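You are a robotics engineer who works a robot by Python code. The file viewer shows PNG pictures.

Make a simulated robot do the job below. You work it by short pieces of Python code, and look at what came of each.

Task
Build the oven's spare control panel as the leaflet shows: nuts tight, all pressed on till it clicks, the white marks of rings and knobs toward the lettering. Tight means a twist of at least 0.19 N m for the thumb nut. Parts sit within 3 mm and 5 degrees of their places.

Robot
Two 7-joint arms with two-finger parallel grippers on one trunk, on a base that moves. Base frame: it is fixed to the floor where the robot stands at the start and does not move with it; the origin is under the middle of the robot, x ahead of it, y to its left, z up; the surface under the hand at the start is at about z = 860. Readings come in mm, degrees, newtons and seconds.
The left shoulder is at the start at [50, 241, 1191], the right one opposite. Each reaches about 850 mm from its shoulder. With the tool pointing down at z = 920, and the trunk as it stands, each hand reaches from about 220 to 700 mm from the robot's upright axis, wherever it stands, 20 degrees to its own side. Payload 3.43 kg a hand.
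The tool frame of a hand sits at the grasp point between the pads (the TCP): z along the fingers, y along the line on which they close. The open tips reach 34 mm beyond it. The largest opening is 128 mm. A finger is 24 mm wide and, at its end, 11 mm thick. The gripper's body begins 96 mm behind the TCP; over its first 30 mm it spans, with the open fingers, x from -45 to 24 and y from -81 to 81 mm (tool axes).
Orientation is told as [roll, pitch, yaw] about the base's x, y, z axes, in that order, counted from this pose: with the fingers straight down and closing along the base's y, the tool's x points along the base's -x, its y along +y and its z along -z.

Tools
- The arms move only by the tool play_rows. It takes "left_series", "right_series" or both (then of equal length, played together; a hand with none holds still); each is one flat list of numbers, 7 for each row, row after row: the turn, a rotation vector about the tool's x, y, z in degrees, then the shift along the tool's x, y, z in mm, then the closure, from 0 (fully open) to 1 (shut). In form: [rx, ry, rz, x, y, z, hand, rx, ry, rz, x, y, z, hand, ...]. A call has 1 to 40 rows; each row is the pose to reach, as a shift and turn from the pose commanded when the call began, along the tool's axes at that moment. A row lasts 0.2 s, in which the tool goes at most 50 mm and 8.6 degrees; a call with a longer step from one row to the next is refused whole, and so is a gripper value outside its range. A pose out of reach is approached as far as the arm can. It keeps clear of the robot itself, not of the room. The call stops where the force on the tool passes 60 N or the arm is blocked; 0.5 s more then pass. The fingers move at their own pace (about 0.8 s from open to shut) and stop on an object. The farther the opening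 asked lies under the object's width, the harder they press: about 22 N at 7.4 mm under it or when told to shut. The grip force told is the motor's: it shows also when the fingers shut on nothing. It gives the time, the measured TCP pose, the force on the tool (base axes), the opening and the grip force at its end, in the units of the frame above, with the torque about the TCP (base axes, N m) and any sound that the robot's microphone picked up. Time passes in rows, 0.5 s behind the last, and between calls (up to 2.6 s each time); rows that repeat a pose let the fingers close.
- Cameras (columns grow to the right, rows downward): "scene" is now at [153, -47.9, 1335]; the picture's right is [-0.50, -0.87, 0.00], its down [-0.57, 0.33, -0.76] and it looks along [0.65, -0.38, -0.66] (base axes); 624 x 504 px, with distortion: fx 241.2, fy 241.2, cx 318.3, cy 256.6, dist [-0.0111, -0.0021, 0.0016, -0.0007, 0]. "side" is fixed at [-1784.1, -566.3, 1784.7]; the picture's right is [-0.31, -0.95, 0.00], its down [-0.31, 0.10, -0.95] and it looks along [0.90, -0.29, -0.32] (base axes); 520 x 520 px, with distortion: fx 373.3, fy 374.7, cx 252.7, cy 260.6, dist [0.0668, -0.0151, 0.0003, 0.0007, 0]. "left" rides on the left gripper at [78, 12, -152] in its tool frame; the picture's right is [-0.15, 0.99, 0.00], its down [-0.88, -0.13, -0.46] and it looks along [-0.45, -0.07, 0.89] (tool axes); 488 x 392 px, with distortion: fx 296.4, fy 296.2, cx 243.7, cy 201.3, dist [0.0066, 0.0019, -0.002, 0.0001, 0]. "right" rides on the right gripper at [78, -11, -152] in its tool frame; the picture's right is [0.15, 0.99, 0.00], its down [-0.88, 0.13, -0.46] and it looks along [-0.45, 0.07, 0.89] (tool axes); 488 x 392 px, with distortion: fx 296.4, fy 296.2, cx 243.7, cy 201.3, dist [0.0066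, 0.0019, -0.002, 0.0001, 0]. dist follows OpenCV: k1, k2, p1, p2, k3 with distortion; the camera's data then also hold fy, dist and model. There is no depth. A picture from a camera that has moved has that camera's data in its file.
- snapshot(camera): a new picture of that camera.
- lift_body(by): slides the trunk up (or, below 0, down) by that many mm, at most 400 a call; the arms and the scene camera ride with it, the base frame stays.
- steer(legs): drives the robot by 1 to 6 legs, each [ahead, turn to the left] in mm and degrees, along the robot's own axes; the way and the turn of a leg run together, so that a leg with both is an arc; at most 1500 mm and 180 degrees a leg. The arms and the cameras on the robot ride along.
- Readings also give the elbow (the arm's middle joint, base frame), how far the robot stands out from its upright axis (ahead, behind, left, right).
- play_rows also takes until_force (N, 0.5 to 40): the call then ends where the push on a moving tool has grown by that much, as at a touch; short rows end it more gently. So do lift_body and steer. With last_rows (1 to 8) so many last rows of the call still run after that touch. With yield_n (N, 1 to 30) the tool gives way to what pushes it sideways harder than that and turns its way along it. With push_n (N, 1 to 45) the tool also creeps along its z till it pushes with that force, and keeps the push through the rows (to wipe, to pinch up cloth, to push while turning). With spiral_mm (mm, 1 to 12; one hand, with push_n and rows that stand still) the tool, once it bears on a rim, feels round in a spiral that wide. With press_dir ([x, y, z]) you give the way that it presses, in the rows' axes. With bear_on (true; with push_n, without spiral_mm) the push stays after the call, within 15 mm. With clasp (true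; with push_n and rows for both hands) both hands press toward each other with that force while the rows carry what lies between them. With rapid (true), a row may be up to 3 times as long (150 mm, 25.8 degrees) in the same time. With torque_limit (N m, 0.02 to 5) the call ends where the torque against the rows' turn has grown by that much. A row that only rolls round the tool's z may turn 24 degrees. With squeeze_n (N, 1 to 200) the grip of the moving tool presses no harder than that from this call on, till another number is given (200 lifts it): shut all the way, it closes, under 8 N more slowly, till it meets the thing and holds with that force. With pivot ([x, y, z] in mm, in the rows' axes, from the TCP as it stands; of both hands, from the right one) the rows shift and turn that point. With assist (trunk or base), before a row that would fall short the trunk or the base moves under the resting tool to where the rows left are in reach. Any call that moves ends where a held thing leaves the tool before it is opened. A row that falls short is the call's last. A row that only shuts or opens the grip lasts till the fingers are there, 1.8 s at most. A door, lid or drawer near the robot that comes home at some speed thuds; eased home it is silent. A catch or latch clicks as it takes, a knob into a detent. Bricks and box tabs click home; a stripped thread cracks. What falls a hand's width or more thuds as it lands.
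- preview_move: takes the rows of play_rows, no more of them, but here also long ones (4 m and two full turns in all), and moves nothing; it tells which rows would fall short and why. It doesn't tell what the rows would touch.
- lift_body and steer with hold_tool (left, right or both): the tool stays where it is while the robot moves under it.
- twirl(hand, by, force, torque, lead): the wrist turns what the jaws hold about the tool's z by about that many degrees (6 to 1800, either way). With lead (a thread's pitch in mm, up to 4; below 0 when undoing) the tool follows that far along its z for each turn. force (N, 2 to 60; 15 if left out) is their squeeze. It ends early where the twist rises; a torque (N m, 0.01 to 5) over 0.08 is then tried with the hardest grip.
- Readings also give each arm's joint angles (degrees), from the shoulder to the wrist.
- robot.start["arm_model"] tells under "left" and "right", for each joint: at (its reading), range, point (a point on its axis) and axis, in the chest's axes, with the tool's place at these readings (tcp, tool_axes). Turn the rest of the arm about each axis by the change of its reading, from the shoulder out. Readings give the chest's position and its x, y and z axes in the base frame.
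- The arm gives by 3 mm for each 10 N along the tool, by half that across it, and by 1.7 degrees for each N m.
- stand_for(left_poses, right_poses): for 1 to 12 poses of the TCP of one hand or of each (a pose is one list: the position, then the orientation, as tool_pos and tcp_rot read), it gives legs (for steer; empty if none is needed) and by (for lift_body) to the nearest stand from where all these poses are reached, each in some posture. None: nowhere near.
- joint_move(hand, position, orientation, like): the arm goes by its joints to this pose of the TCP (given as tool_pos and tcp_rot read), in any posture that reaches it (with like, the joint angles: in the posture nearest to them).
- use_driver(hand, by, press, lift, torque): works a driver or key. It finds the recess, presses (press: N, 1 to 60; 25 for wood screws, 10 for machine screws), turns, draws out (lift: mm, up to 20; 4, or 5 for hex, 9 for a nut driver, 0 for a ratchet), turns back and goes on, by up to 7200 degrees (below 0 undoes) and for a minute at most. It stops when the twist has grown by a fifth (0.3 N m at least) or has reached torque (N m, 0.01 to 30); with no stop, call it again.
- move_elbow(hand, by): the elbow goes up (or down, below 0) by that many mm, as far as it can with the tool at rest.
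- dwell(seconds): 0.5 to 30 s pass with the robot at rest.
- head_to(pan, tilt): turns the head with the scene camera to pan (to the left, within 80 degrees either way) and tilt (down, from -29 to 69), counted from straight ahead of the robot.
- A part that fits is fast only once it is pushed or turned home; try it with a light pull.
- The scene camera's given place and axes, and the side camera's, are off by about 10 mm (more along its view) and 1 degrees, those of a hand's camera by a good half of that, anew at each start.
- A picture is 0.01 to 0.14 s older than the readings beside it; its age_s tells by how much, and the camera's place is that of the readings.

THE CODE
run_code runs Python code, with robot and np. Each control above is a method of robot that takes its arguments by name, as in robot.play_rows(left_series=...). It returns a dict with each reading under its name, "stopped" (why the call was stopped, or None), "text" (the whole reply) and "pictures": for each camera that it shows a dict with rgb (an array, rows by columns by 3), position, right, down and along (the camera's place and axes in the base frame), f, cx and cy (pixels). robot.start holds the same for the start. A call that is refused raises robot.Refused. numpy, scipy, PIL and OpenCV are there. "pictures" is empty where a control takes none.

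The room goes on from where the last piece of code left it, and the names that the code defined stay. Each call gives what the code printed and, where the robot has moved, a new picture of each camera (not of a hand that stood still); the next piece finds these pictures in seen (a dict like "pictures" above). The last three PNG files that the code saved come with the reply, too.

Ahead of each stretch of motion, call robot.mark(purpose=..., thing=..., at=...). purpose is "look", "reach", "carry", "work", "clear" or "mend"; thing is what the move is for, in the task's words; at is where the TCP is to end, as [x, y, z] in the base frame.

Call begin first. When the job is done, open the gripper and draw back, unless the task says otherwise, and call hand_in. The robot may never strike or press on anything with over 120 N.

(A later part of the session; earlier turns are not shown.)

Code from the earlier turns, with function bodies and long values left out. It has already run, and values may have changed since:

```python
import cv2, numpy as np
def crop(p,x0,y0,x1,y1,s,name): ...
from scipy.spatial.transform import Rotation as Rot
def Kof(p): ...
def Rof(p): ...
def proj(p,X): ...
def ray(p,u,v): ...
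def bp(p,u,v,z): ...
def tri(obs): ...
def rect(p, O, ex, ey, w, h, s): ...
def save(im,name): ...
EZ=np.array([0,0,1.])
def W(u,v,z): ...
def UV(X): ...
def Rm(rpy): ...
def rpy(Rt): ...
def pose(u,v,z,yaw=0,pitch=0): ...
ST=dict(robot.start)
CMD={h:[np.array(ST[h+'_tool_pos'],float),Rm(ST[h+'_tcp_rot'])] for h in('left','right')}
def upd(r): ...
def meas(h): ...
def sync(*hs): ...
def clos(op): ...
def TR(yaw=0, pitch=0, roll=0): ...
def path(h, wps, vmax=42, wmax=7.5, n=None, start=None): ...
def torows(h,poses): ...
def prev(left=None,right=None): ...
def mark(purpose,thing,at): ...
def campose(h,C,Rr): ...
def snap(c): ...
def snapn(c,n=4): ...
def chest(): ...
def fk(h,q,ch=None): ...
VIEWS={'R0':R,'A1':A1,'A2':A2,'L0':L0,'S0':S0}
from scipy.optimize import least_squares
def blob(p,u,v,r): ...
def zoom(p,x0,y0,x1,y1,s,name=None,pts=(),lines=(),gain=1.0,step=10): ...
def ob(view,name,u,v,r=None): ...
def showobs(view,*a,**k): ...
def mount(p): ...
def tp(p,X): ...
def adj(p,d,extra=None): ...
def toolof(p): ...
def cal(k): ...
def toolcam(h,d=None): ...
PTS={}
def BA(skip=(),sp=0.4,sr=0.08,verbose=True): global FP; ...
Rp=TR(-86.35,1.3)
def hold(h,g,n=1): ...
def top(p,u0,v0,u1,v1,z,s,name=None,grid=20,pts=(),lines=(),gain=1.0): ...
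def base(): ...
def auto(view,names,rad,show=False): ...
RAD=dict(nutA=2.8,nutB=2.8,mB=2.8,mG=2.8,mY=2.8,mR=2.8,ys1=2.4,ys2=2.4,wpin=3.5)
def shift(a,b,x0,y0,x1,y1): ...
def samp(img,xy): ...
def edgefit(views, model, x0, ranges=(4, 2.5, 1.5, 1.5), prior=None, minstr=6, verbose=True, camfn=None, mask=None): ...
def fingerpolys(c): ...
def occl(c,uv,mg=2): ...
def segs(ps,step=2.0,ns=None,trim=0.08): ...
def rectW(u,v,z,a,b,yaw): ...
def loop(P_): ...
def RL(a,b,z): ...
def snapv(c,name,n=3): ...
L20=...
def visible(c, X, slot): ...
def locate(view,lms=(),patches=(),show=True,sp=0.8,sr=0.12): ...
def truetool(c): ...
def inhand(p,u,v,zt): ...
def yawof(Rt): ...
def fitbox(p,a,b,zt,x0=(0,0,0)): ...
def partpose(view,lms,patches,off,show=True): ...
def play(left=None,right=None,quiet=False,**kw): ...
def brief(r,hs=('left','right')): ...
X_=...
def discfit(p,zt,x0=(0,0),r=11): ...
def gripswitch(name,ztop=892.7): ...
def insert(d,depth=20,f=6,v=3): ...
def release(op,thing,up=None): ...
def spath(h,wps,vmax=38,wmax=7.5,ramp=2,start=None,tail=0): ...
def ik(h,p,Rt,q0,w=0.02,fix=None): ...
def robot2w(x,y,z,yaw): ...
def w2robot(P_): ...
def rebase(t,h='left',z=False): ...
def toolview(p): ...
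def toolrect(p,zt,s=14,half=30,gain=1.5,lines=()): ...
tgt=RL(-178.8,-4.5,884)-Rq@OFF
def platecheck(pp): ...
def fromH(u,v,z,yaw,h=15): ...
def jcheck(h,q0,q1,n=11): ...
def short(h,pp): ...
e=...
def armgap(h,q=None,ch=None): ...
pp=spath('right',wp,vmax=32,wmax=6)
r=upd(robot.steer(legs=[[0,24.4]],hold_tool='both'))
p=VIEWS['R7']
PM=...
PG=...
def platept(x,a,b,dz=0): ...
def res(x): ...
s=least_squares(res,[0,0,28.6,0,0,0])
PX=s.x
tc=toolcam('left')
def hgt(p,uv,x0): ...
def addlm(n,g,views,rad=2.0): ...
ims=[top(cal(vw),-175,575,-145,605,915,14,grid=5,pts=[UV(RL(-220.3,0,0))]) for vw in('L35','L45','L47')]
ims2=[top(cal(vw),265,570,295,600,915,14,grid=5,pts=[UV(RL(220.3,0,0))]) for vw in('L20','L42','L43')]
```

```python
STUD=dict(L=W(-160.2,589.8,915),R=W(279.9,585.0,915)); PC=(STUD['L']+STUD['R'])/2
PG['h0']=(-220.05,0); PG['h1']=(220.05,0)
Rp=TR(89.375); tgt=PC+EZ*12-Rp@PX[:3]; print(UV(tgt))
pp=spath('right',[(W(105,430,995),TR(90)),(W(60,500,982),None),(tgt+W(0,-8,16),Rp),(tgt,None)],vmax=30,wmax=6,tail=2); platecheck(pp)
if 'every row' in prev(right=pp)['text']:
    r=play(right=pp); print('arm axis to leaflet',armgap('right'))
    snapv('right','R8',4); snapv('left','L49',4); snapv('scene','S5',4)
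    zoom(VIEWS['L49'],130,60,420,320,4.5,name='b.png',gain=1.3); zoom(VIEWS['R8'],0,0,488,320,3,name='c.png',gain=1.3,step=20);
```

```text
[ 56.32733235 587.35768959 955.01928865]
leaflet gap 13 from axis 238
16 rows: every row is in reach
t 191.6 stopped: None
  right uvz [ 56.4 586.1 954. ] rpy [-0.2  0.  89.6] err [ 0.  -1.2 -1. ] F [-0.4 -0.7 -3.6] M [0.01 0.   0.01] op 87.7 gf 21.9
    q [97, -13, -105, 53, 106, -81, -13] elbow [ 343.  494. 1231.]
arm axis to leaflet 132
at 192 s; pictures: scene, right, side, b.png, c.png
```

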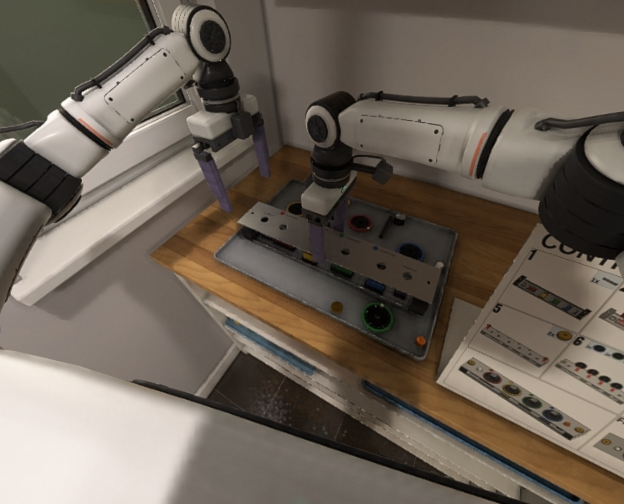

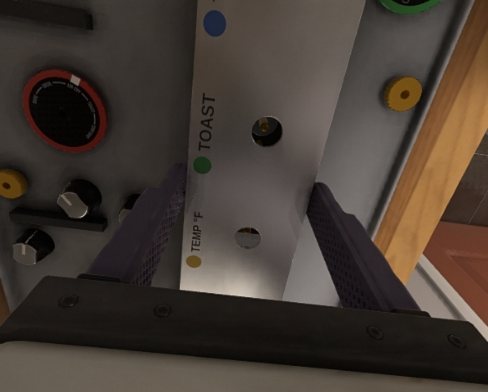

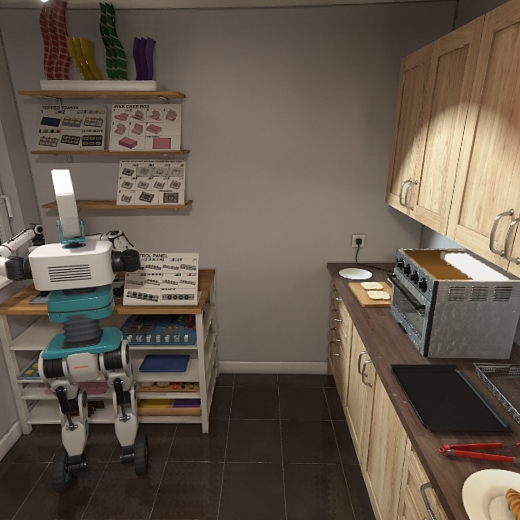

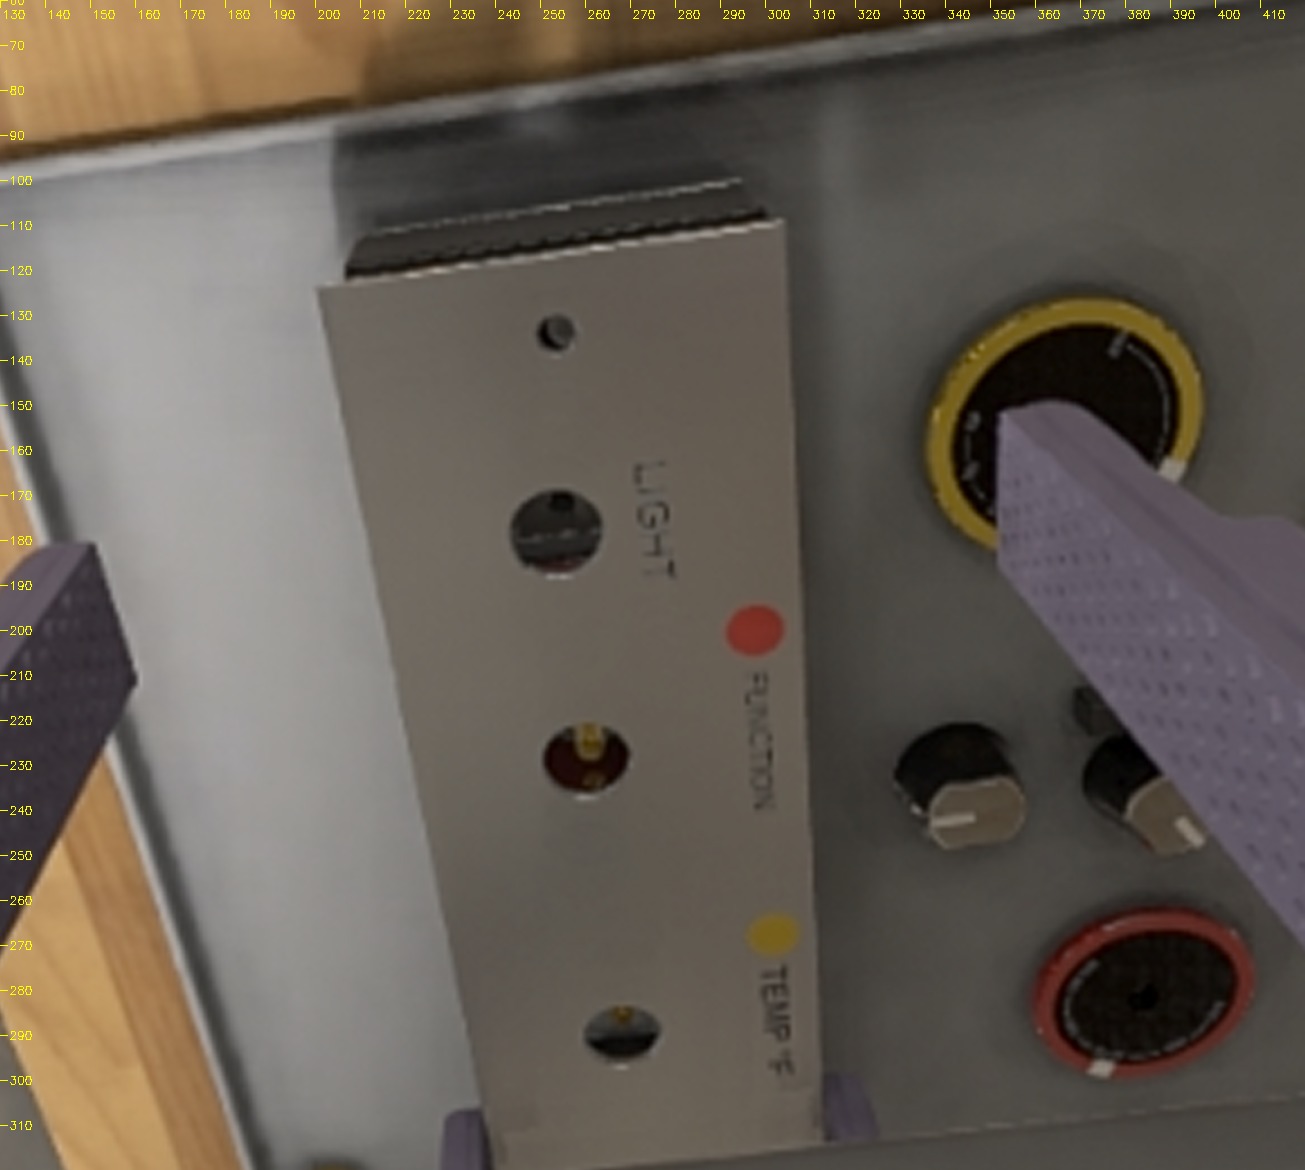

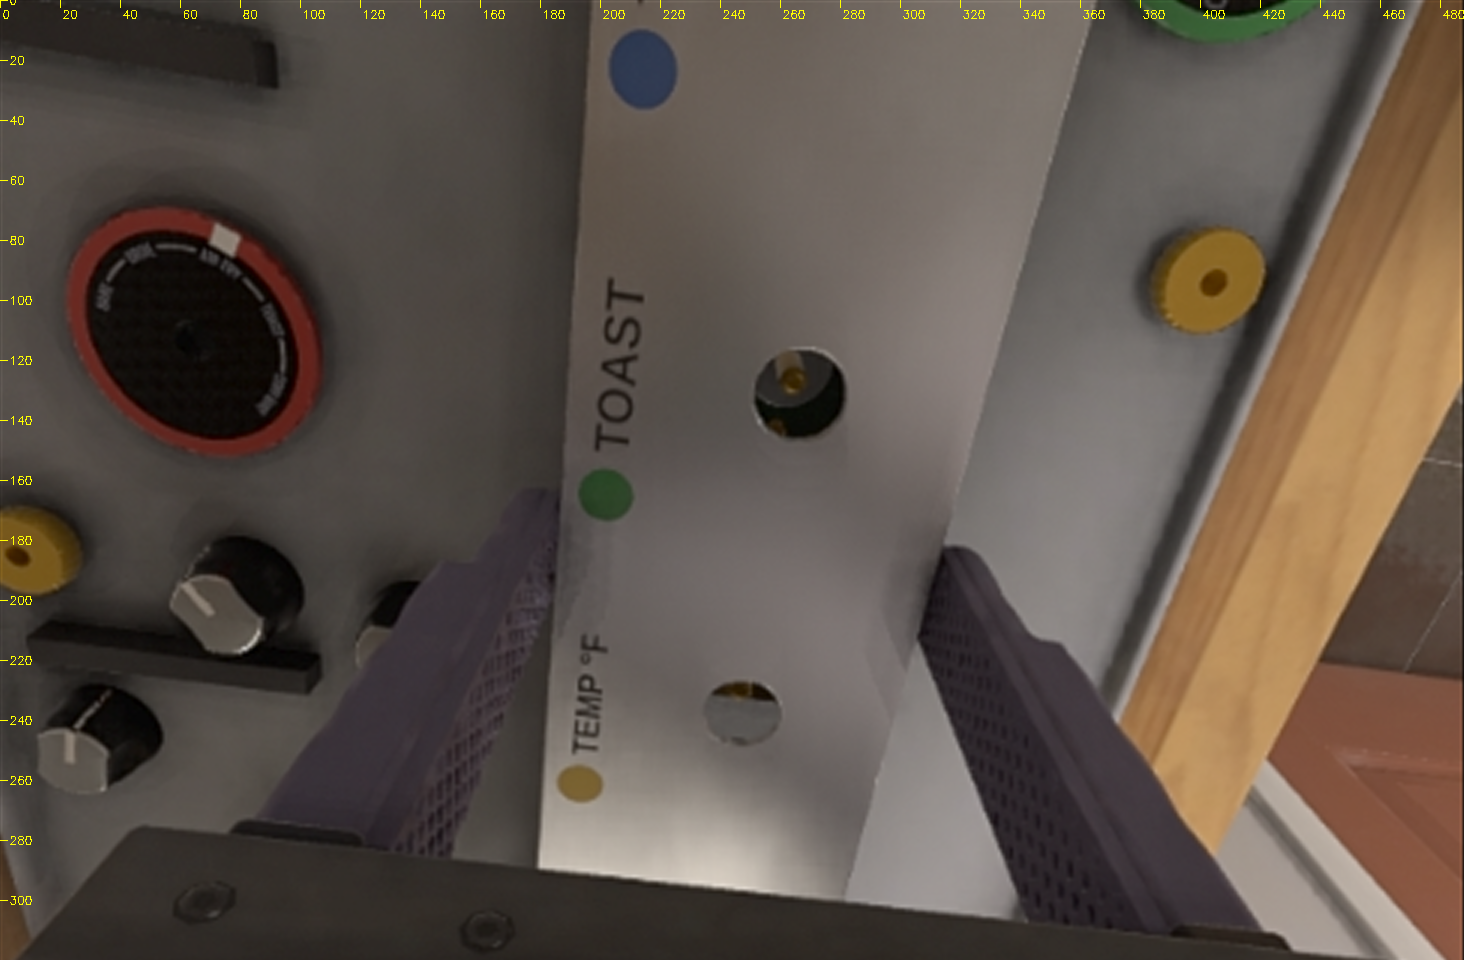

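```python
PTS['studL']=STUD['L']; 
cL=locate('L48',['mR','rA','rB','yA','yB','gA'],[])
print('stud px',proj(cL,STUD['L']), 'same view',shift(VIEWS['L48'],VIEWS['L49'],355,255,415,300),shift(VIEWS['L48'],VIEWS['L49'],330,120,400,150))
def circfit(c,X0,r,ranges=(2.5,1.5),free_r=True):
    th=np.linspace(0,2*np.pi,36,endpoint=False); q=UV(X0)
    x=edgefit([c],lambda x,vi:(np.array([W(x[0]+x[2]*np.cos(a),x[1]+x[2]*np.sin(a),q[2]) for a in th]),np.array([W(-np.sin(a),np.cos(a),0) for a in th])),[q[0],q[1],r],ranges=ranges,prior=lambda x:[(x[2]-r)*(0.3 if free_r else 10)],verbose=False)
    return x
def platepose(lv,rv,zguess):
    cl=dict(cL); cl['rgb']=VIEWS[lv]['rgb']
    cr=locate(rv,['mR','nutA','nutB','mG2'],[]); t,Rt=truetool(cr)
    pw=lambda n:t+Rt@platept(PX,*PG[n])
    print('right says: centre',np.round(UV(t+Rt@PX[:3]),2),'h0',np.round(UV(pw('h0')),2),'h1',np.round(UV(pw('h1')),2),'rpy',np.round(rpy(Rt)+[0,0,19.5],2))
    for n,r_ in dict(h0=3.6,hW=9,hR=9,hY=9,dR=6,dY=6).items():
        x=circfit(cl,pw(n),r_); print('  left',n,np.round(x,2),'diff',np.round(x[:2]-UV(pw(n))[:2],2))
    return t,Rt
t,Rt=platepose('L49','R8',926)
```

```text
locate L48 [ 0.12  0.41  0.02  0.02 -0.04  0.09] {'mR': [0.2, -0.3], 'rA': [-0.2, 0.3], 'rB': [0.2, -0.3], 'yA': [0.1, -0.1], 'yB': [-0.4, 0.7], 'gA': [0.2, -0.1]}
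stud px [[255.45055825 132.74059583]] same view (array([-0.19,  0.32]), 0.989) (array([-0.11,  0.43]), 0.984)
  locate R8 [-0.32  1.15  0.41  0.11  0.05  0.03] {'mR': [-0.0, -0.2], 'nutA': [-0.1, 0.1], 'nutB': [0.1, 0.3]}
right says: centre [ 58.15 587.1  925.08] h0 [-161.89  589.09  926.18] h1 [278.19 585.11 923.97] rpy [-0.17 -0.19 89.49]
  left h0 [-162.34  587.93    3.39] diff [-0.46 -1.15]
  left hW [-121.76  582.69    9.26] diff [-1.28 -1.52]
  left hR [-66.46 582.26   9.32] diff [-1.58 -1.45]
  left hY [ 16.6  581.54   9.13] diff [-0.51 -1.42]
  left dR [-93.33 621.45   5.98] diff [-0.7  -1.36]
  left dY [-10.02 620.94   5.96] diff [ 0.61 -1.13]
at 192 s; pictures: none, as the robot has not moved
```

```python
cr=cal('R8'); print('green shaft by right',np.round(UV(bp(cr,*blob(VIEWS['R8'],264.5,126.6,4),918)),2),'by left',np.round(UV((PTS['gA']+PTS['gB'])/2),2))
ex=(STUD['R']-STUD['L']); ex/=np.linalg.norm(ex); ey=np.cross(EZ,ex)
def PW(a,b,z): return np.array([*(PC+ex*a+ey*b)[:2],z])
print('ideal holes',{n:np.round(UV(PW(*PG[n],900))[:2],2).tolist() for n in('hW','hR','hY','hG','hB','hP')})
print('shafts',np.round(UV((PTS['rA']+PTS['rB'])/2),2),np.round(UV((PTS['yA']+PTS['yB'])/2),2),np.round(UV((PTS['bA']+PTS['bB'])/2),2))
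a=top(cal('R8'),85,567,115,597,918,20,grid=5,gain=1.6); cl=dict(cL); cl['rgb']=VIEWS['L49']['rgb']
b=top(cl,-175,575,-145,605,915,20,grid=5,gain=1.6); save(np.hstack([a,b]),'a.png')
print(np.round(UV(cr['position']),1),np.round(UV(cl['position']),1))
```

```text
green shaft by right [100.69 583.12 918.  ] by left [ 99.46 582.28 897.5 ]
ideal holes {'hW': [-118.79, 584.85], 'hR': [-63.19, 584.24], 'hY': [18.8, 583.35], 'hG': [100.8, 582.45], 'hB': [182.79, 581.56], 'hP': [238.39, 580.95]}
shafts [-63.65 583.78 897.5 ] [ 18.04 582.51 897.5 ] [181.64 581.03 897.5 ]
[ 143.   603.1 1114.4] [-228.5  588.3 1176.9]
at 192 s; pictures: a.png
```

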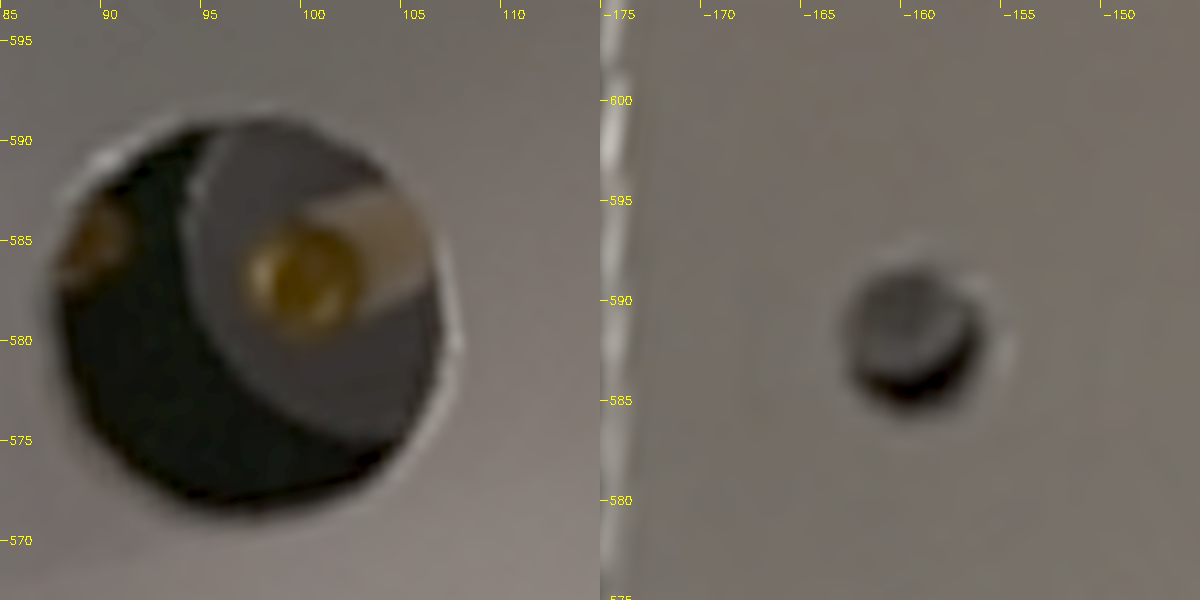

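```python
Rz=lambda a:Rot.from_euler('z',a,degrees=True).as_matrix()
r=play(right=path('right',[(CMD['right'][0]+W(2.4,1.2,-5),Rz(-0.08)@CMD['right'][1])],n=3))
snapv('right','R9',4); snapv('left','L50',4)
print('same view',shift(VIEWS['L48'],VIEWS['L50'],355,255,415,300),shift(VIEWS['L48'],VIEWS['L50'],330,120,400,150))
t,Rt=platepose('L50','R9',921)
cr=cal('R9'); a=top(cr,85,567,115,597,918,20,grid=5,gain=1.6); cl=dict(cL); cl['rgb']=VIEWS['L50']['rgb']
b=top(cl,-175,575,-145,605,915,20,grid=5,gain=1.6); save(np.hstack([a,b]),'a.png')
```

```text
t 192.5 stopped: None
  right uvz [ 58.4 588.1 948.8] rpy [-0.2  0.  89.6] err [-0.3 -0.4 -1.2] F [-0.8  0.2 -2.6] M [ 0.04  0.   -0.01] op 87.7 gf 23.0
    q [97, -12, -106, 53, 105, -80, -13] elbow [ 345.  498. 1227.]
same view (array([-0.24,  0.24]), 0.99) (array([-0.23,  0.38]), 0.987)
  locate R9 [ 0.12  0.82  0.86  0.11  0.02 -0.02] {'mR': [0.1, -0.3], 'nutA': [-0.1, 0.2], 'nutB': [0.0, 0.2]}
right says: centre [ 60.91 588.98 920.48] h0 [-159.13  590.98  921.73] h1 [280.95 586.98 919.23] rpy [-0.12 -0.23 89.49]
  left h0 [-159.73  589.64    3.3 ] diff [-0.6  -1.34]
  left hW [-119.13  584.51    9.35] diff [-1.41 -1.6 ]
  left hR [-63.87 584.01   9.29] diff [-1.74 -1.59]
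  left hY [ 18.88 583.46   9.12] diff [-0.99 -1.39]
  left dR [-90.69 623.15   5.96] diff [-0.82 -1.55]
  left dY [ -7.51 622.67   5.8 ] diff [ 0.36 -1.29]
at 193 s; pictures: scene, right, side, a.png
```

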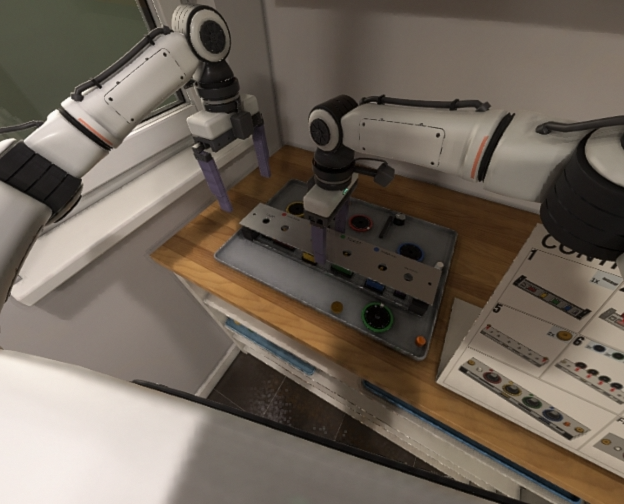

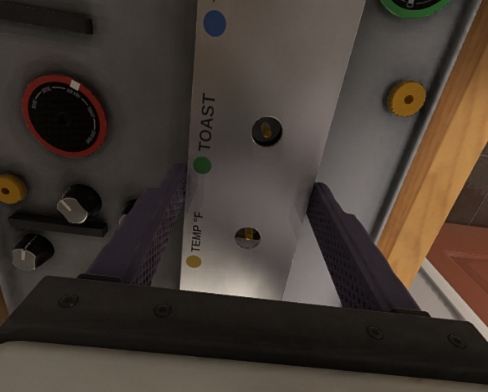

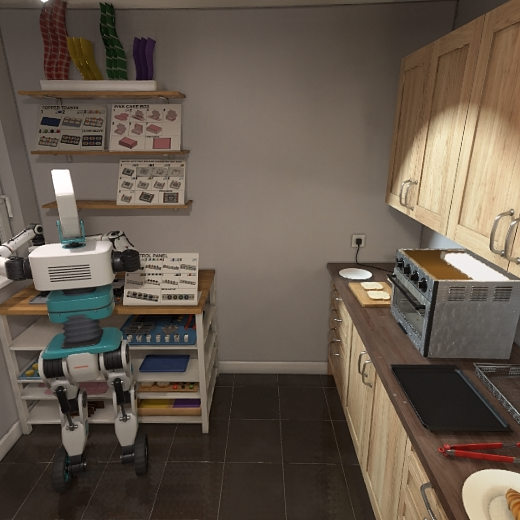

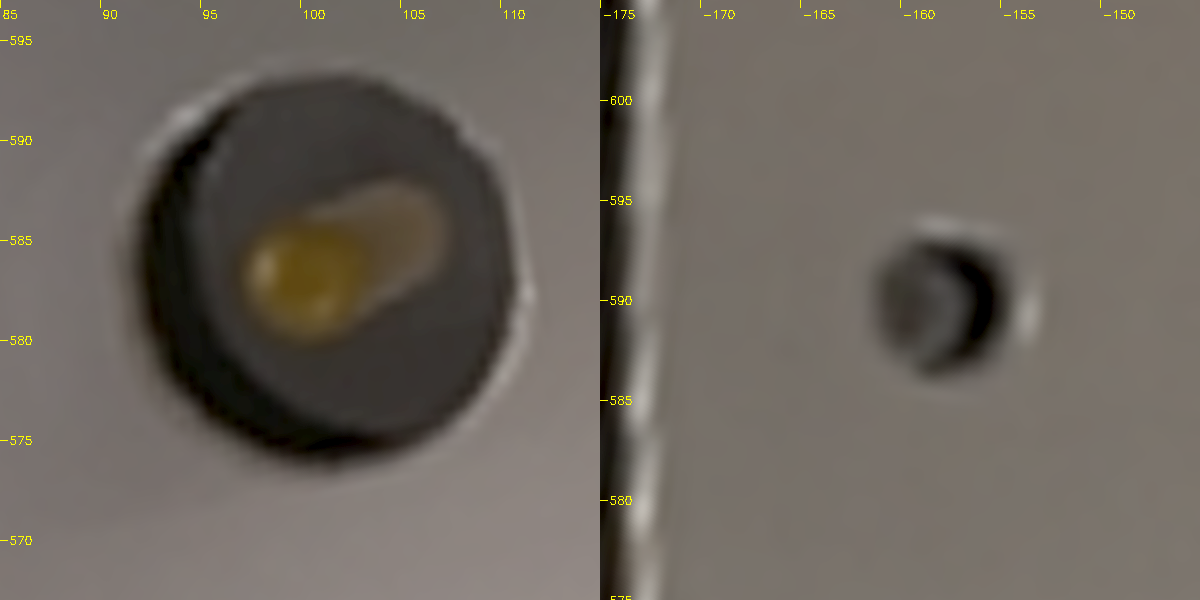

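```python
mark('work','face plate',CMD['right'][0]-EZ*21)
p0=CMD['right'][0]+W(0,-0.45,0); Rp2=Rz(-0.12)@CMD['right'][1]
r=play(right=path('right',[(p0-EZ*1,Rp2),(p0-EZ*25,None)],vmax=2.2),until_force=4)
snapv('right','R10',3); snapv('left','L51',3); snapv('scene','S6',3)
cr=locate('R10',['mR','nutA','nutB','mG2'],[]); t,Rt=truetool(cr); print('plate centre',np.round(UV(t+Rt@PX[:3]),2),np.round(rpy(Rt)+[0,0,19.5],2))
print(shift(VIEWS['R9'],VIEWS['R10'],200,8,232,40),shift(VIEWS['R9'],VIEWS['R10'],185,205,210,272))
zoom(VIEWS['L51'],170,80,340,320,4.5,name='a.png',gain=1.3); zoom(VIEWS['S6'],225,185,465,335,6,name='b.png',gain=1.3);
```

```text
t 195.6 stopped: stopped in row 13 (right hand): the force on the tool changed by as much as was asked; the
  right uvz [ 58.2 588.9 929.2] rpy [-0.2 -0.3 89.2] err [-0.6  0.8  0. ] F [-0.4 -0.4 -2.6] M [-0.04  0.17  0.09] op 87.7 gf 21.9
    q [94, -12, -106, 53, 104, -79, -13] elbow [ 343.  501. 1214.]
  locate R10 [ 0.26 -0.51  1.46 -0.01 -0.02 -0.04] {'mR': [0.2, -0.1], 'nutA': [-0.1, 0.0]}
plate centre [ 60.42 588.54 900.93] [-2.000e-02 -2.900e-01  8.917e+01]
(array([ 0.03, -0.02]), 0.999) (array([0.  , 0.01]), 0.998)
at 196 s; pictures: scene, right, side, a.png, b.png
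```

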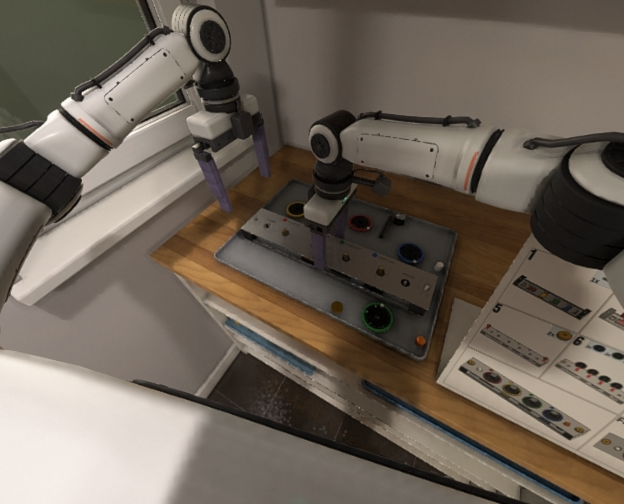

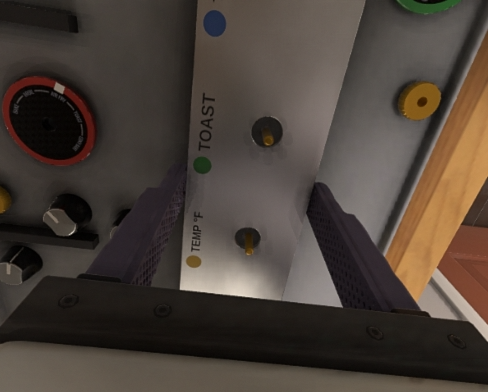

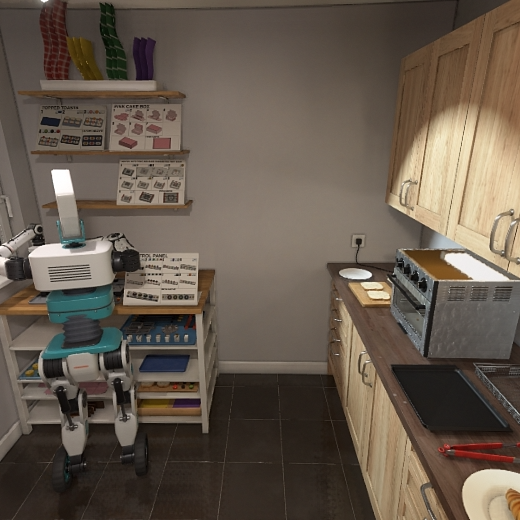

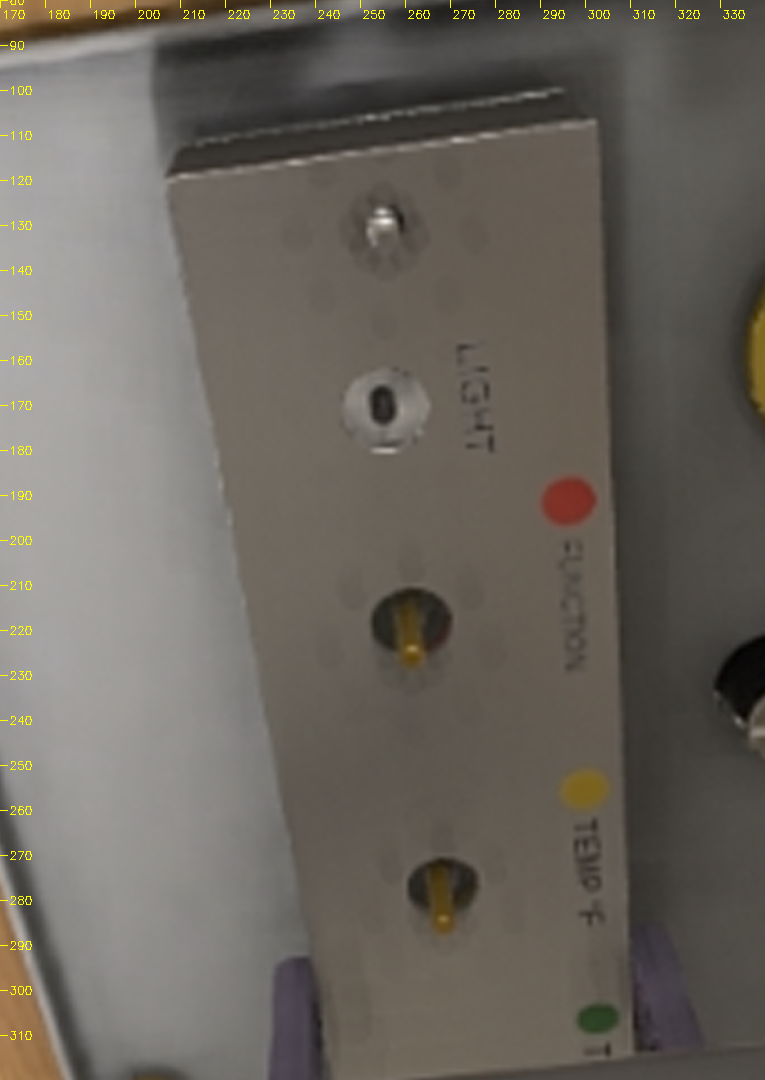

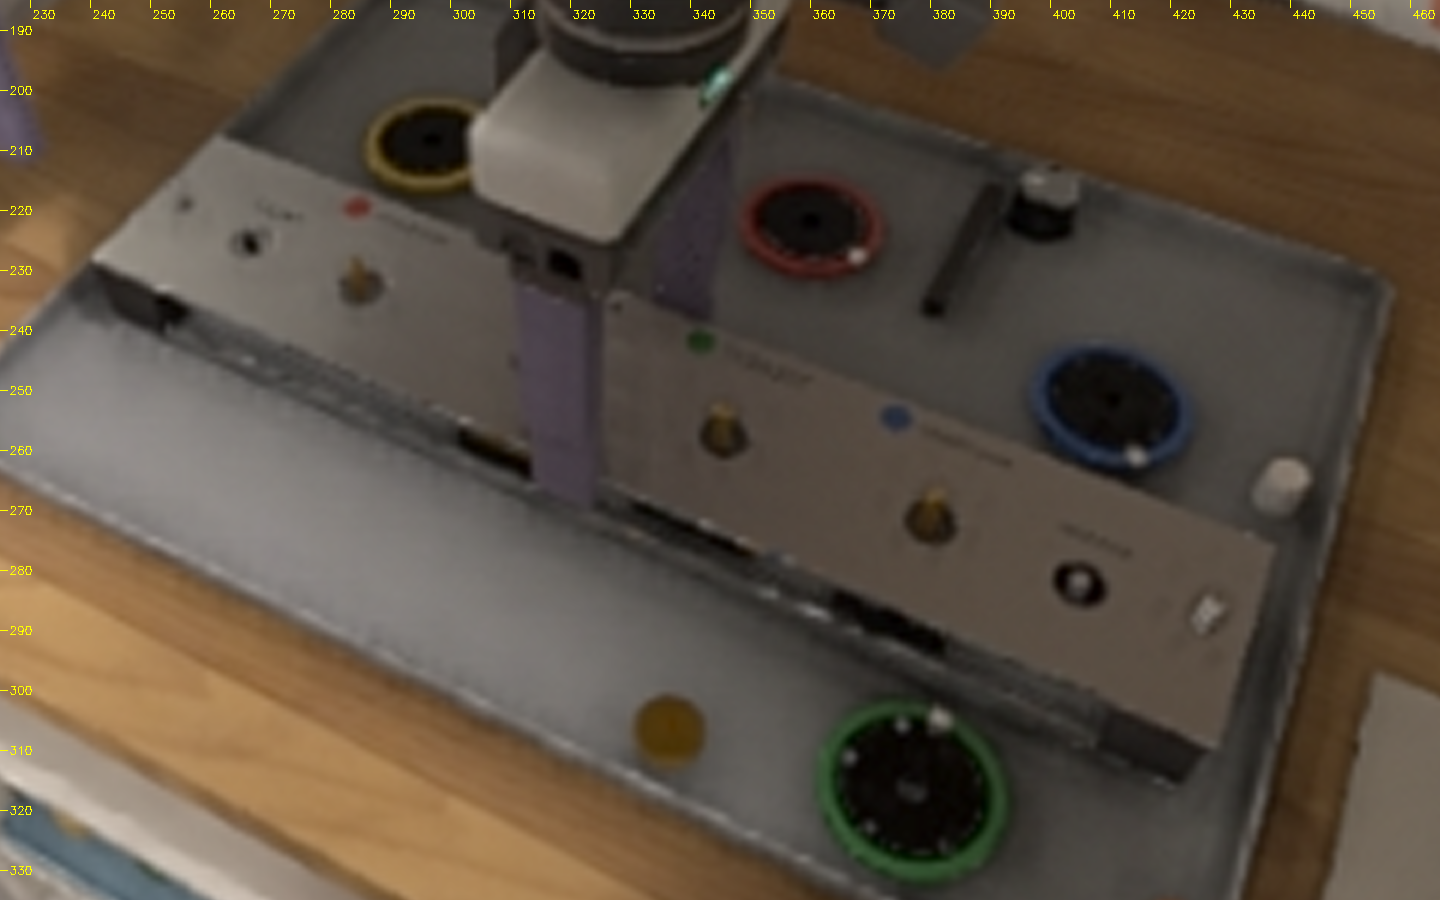

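```python
mark('clear','face plate',W(385,435,1075))
p0=CMD['right'][0]-EZ*0.6
r=play(right=[(p0,CMD['right'][1],clos(102))],quiet=True); print(ST['right_opening'])
pp=spath('right',[(p0+EZ*45,None,clos(102)),(W(170,500,1040),TR(80),clos(70)),(W(385,435,1075),TR(55),clos(40))])
if 'every row' in prev(right=pp)['text']:
    r=play(right=pp); print('arm axis to leaflet',armgap('right'))
    snapv('left','L52',4); snapv('scene','S7',3)
    mark('reach','thumb nut',W(129.8,477,900))
    pp=spath('left',[(W(60,500,1010),TR(-40),clos(60)),(W(127,478,965),TR(-10),clos(44)),(W(129.8,477,935),None)],tail=2)
    if 'every row' in prev(left=pp)['text']:
        r=play(left=pp); snapv('left','L53',3)
        c=cal('L53'); x=circfit(c,W(129.8,477,875.2),14); print(x,UV(truetool(c)[0]))
        top(c,90,440,170,520,875.2,12,'a.png',grid=10,pts=[UV(truetool(c)[0]),x]); zoom(VIEWS['L53'],0,0,488,330,3,name='b.png',step=20,gain=1.3);
```

```text
101.8
14 rows: every row is in reach
t 200.3 stopped: None
  right uvz [ 383.3  433.9 1074. ] rpy [ 0.  -0.2 55.1] err [-1.7 -1.1 -1. ] F [0.1 0.1 0. ] M [ 0.01 -0.01 -0.02] op 39.7 gf 0.1
    q [125, 53, -99, 138, 118, -88, 40] elbow [ 683.  444. 1311.]
arm axis to leaflet 150
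16 rows: every row is in reach
t 204.3 stopped: None
  left uvz [129.8 475.9 937. ] rpy [  0.   0. -10.] err [-0.  -1.1  2. ] F [-0.2  0.2 -0.3] M [-0.03 -0.01  0.02] op 44.3 gf 0.1
    q [82, 25, -85, 112, 83, -94, 64] elbow [-153.  371. 1156.]
[130.29605405 475.59191819  12.02449569] [130.02645679 475.88100024 936.12575994]
at 204 s; pictures: scene, right, left, side, a.png, b.png
```

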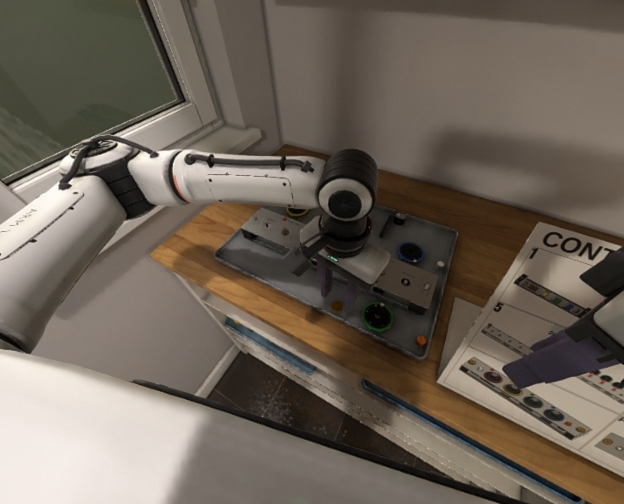

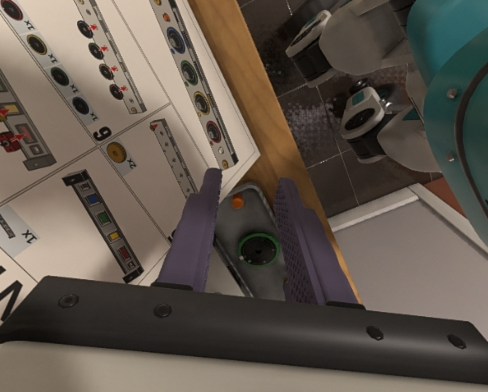

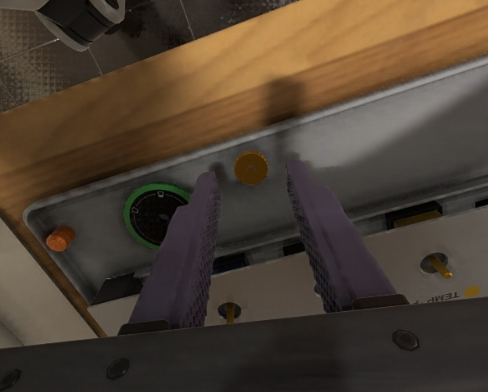

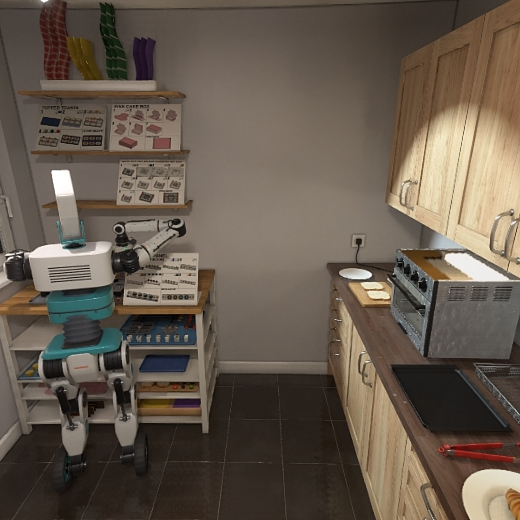

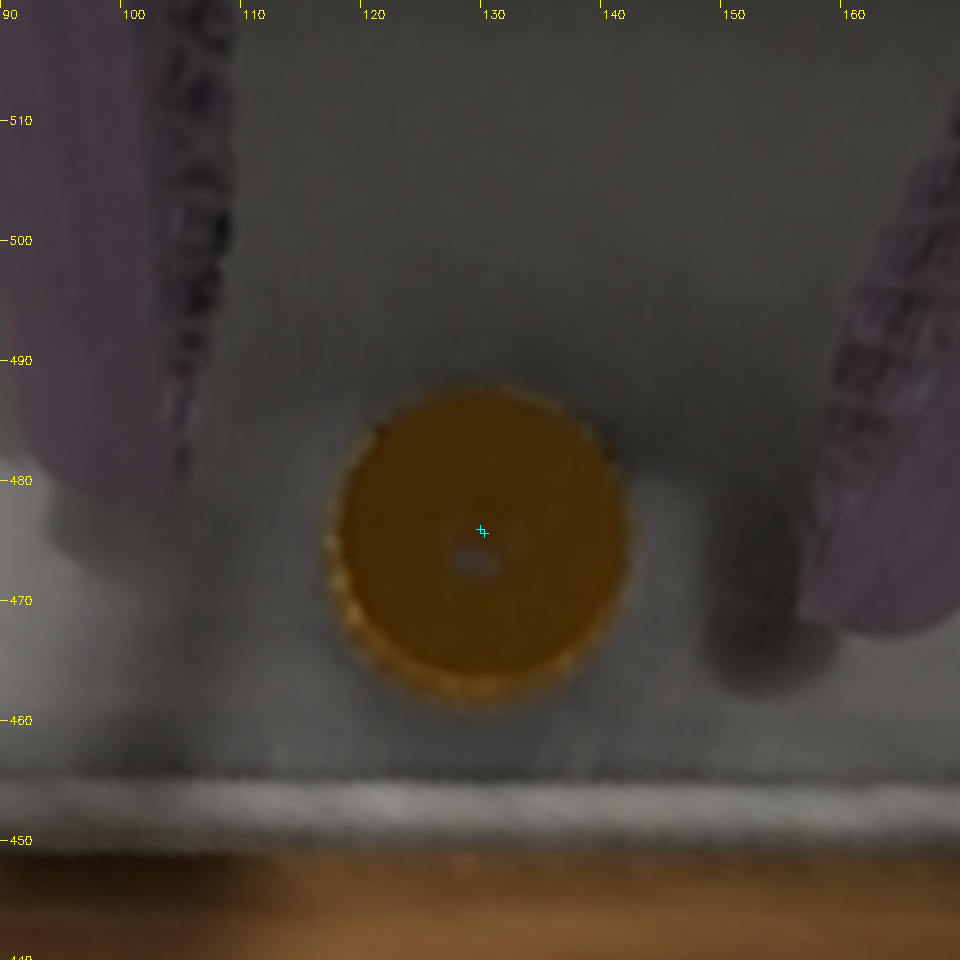

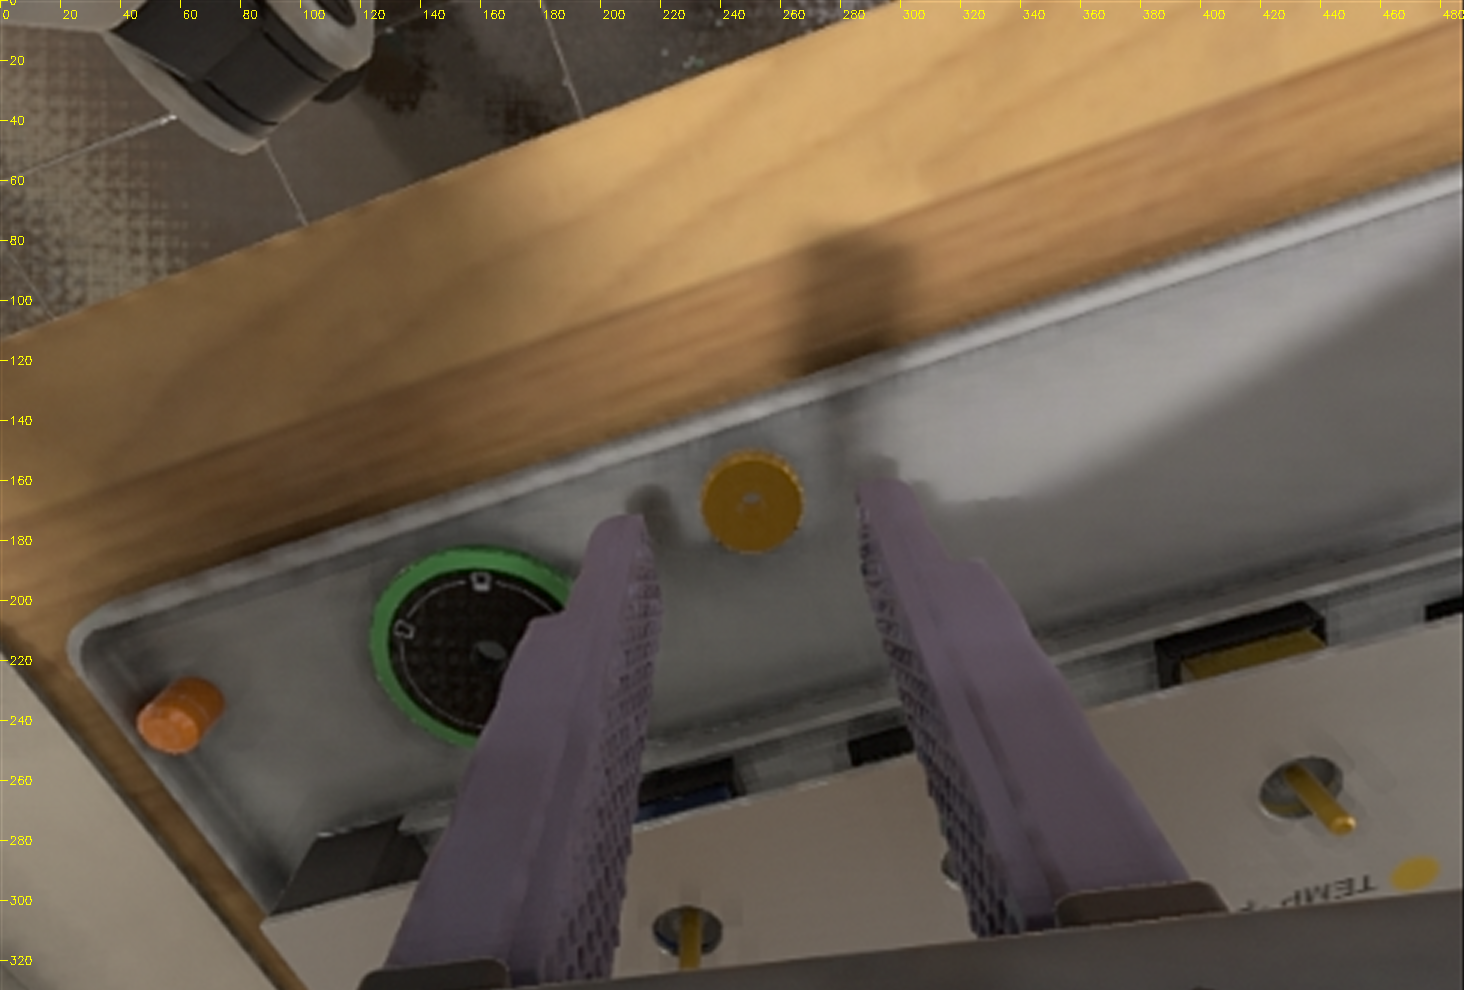

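```python
def gsoft(f0=6,f1=None,h='left'):
    r=play(**{h:hold(h,1.0,1)},squeeze_n=f0,quiet=True); print('opening',ST[h+'_opening'],'grip',ST[h+'_grip_force'])
    return r
cl=dict(cL); cl['rgb']=VIEWS['L52']['rgb']; sh=shift(VIEWS['L48'],VIEWS['L52'],330,120,400,150)[0]; print(sh)
for n in('dR','dY','dG'):
    uv=proj(cl,PW(*PG[n],900.3))[0]; b=np.array(blob(VIEWS['L52'],*uv,5))-sh; PTS[n+'2']=bp(cl,*b,900.3); RAD[n+'2']=6; print(n,np.round(UV(PTS[n+'2']),2),np.round(UV(PW(*PG[n],900.3)),2))
p0=CMD['left'][0]+W(0.2,-0.1,0)
r=play(left=spath('left',[(np.r_[p0[:2],912],TR(0),clos(36)),(np.r_[p0[:2],906],None)],vmax=14,ramp=1),quiet=True)
r=play(left=path('left',[(np.r_[p0[:2],899.8],None)],vmax=3),until_force=4)
gsoft(7)
p=snapv('left','L54'); zs=[meas('left')[0][2],p['fk'][0][2],toolof(p)[0][2]]; zt=np.mean(zs)-875.2; print(zs,zt)
x=discfit(p,zt,r=12); print(x)
save(toolrect(p,zt,14,lines=[[(x[0]+x[2]*np.cos(a),x[1]+x[2]*np.sin(a)) for a in np.linspace(0,6.3,40)]]),'a.png')
```

```text
[-0.15  0.39]
dR [-90.51 624.07 900.3 ] [-90.87 623.4  900.3 ]
dY [ -7.56 623.1  900.3 ] [ -8.87 622.5  900.3 ]
dG [ 76.02 622.32 900.3 ] [ 73.12 621.61 900.3 ]
t 206.7 stopped: None
  left uvz [129.6 474.5 900.7] rpy [0. 0. 0.] err [-0.4 -2.4  0.9] F [0.4 0.3 0. ] M [ 0.02  0.02 -0.04] op 36.4 gf 0.1
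    q [77, 25, -88, 111, 78, -91, 73] elbow [-152.  370. 1134.]
opening 24.7 grip 6.3
[np.float64(901.2), np.float64(900.8123281331339), np.float64(901.1364465140946)] 25.84959154907608
  edgefit n 41 of 48 med 0.12 inl 0.9
[-0.67020611  0.08056931 11.92896411]
at 208 s; pictures: scene, left, side, a.png
```

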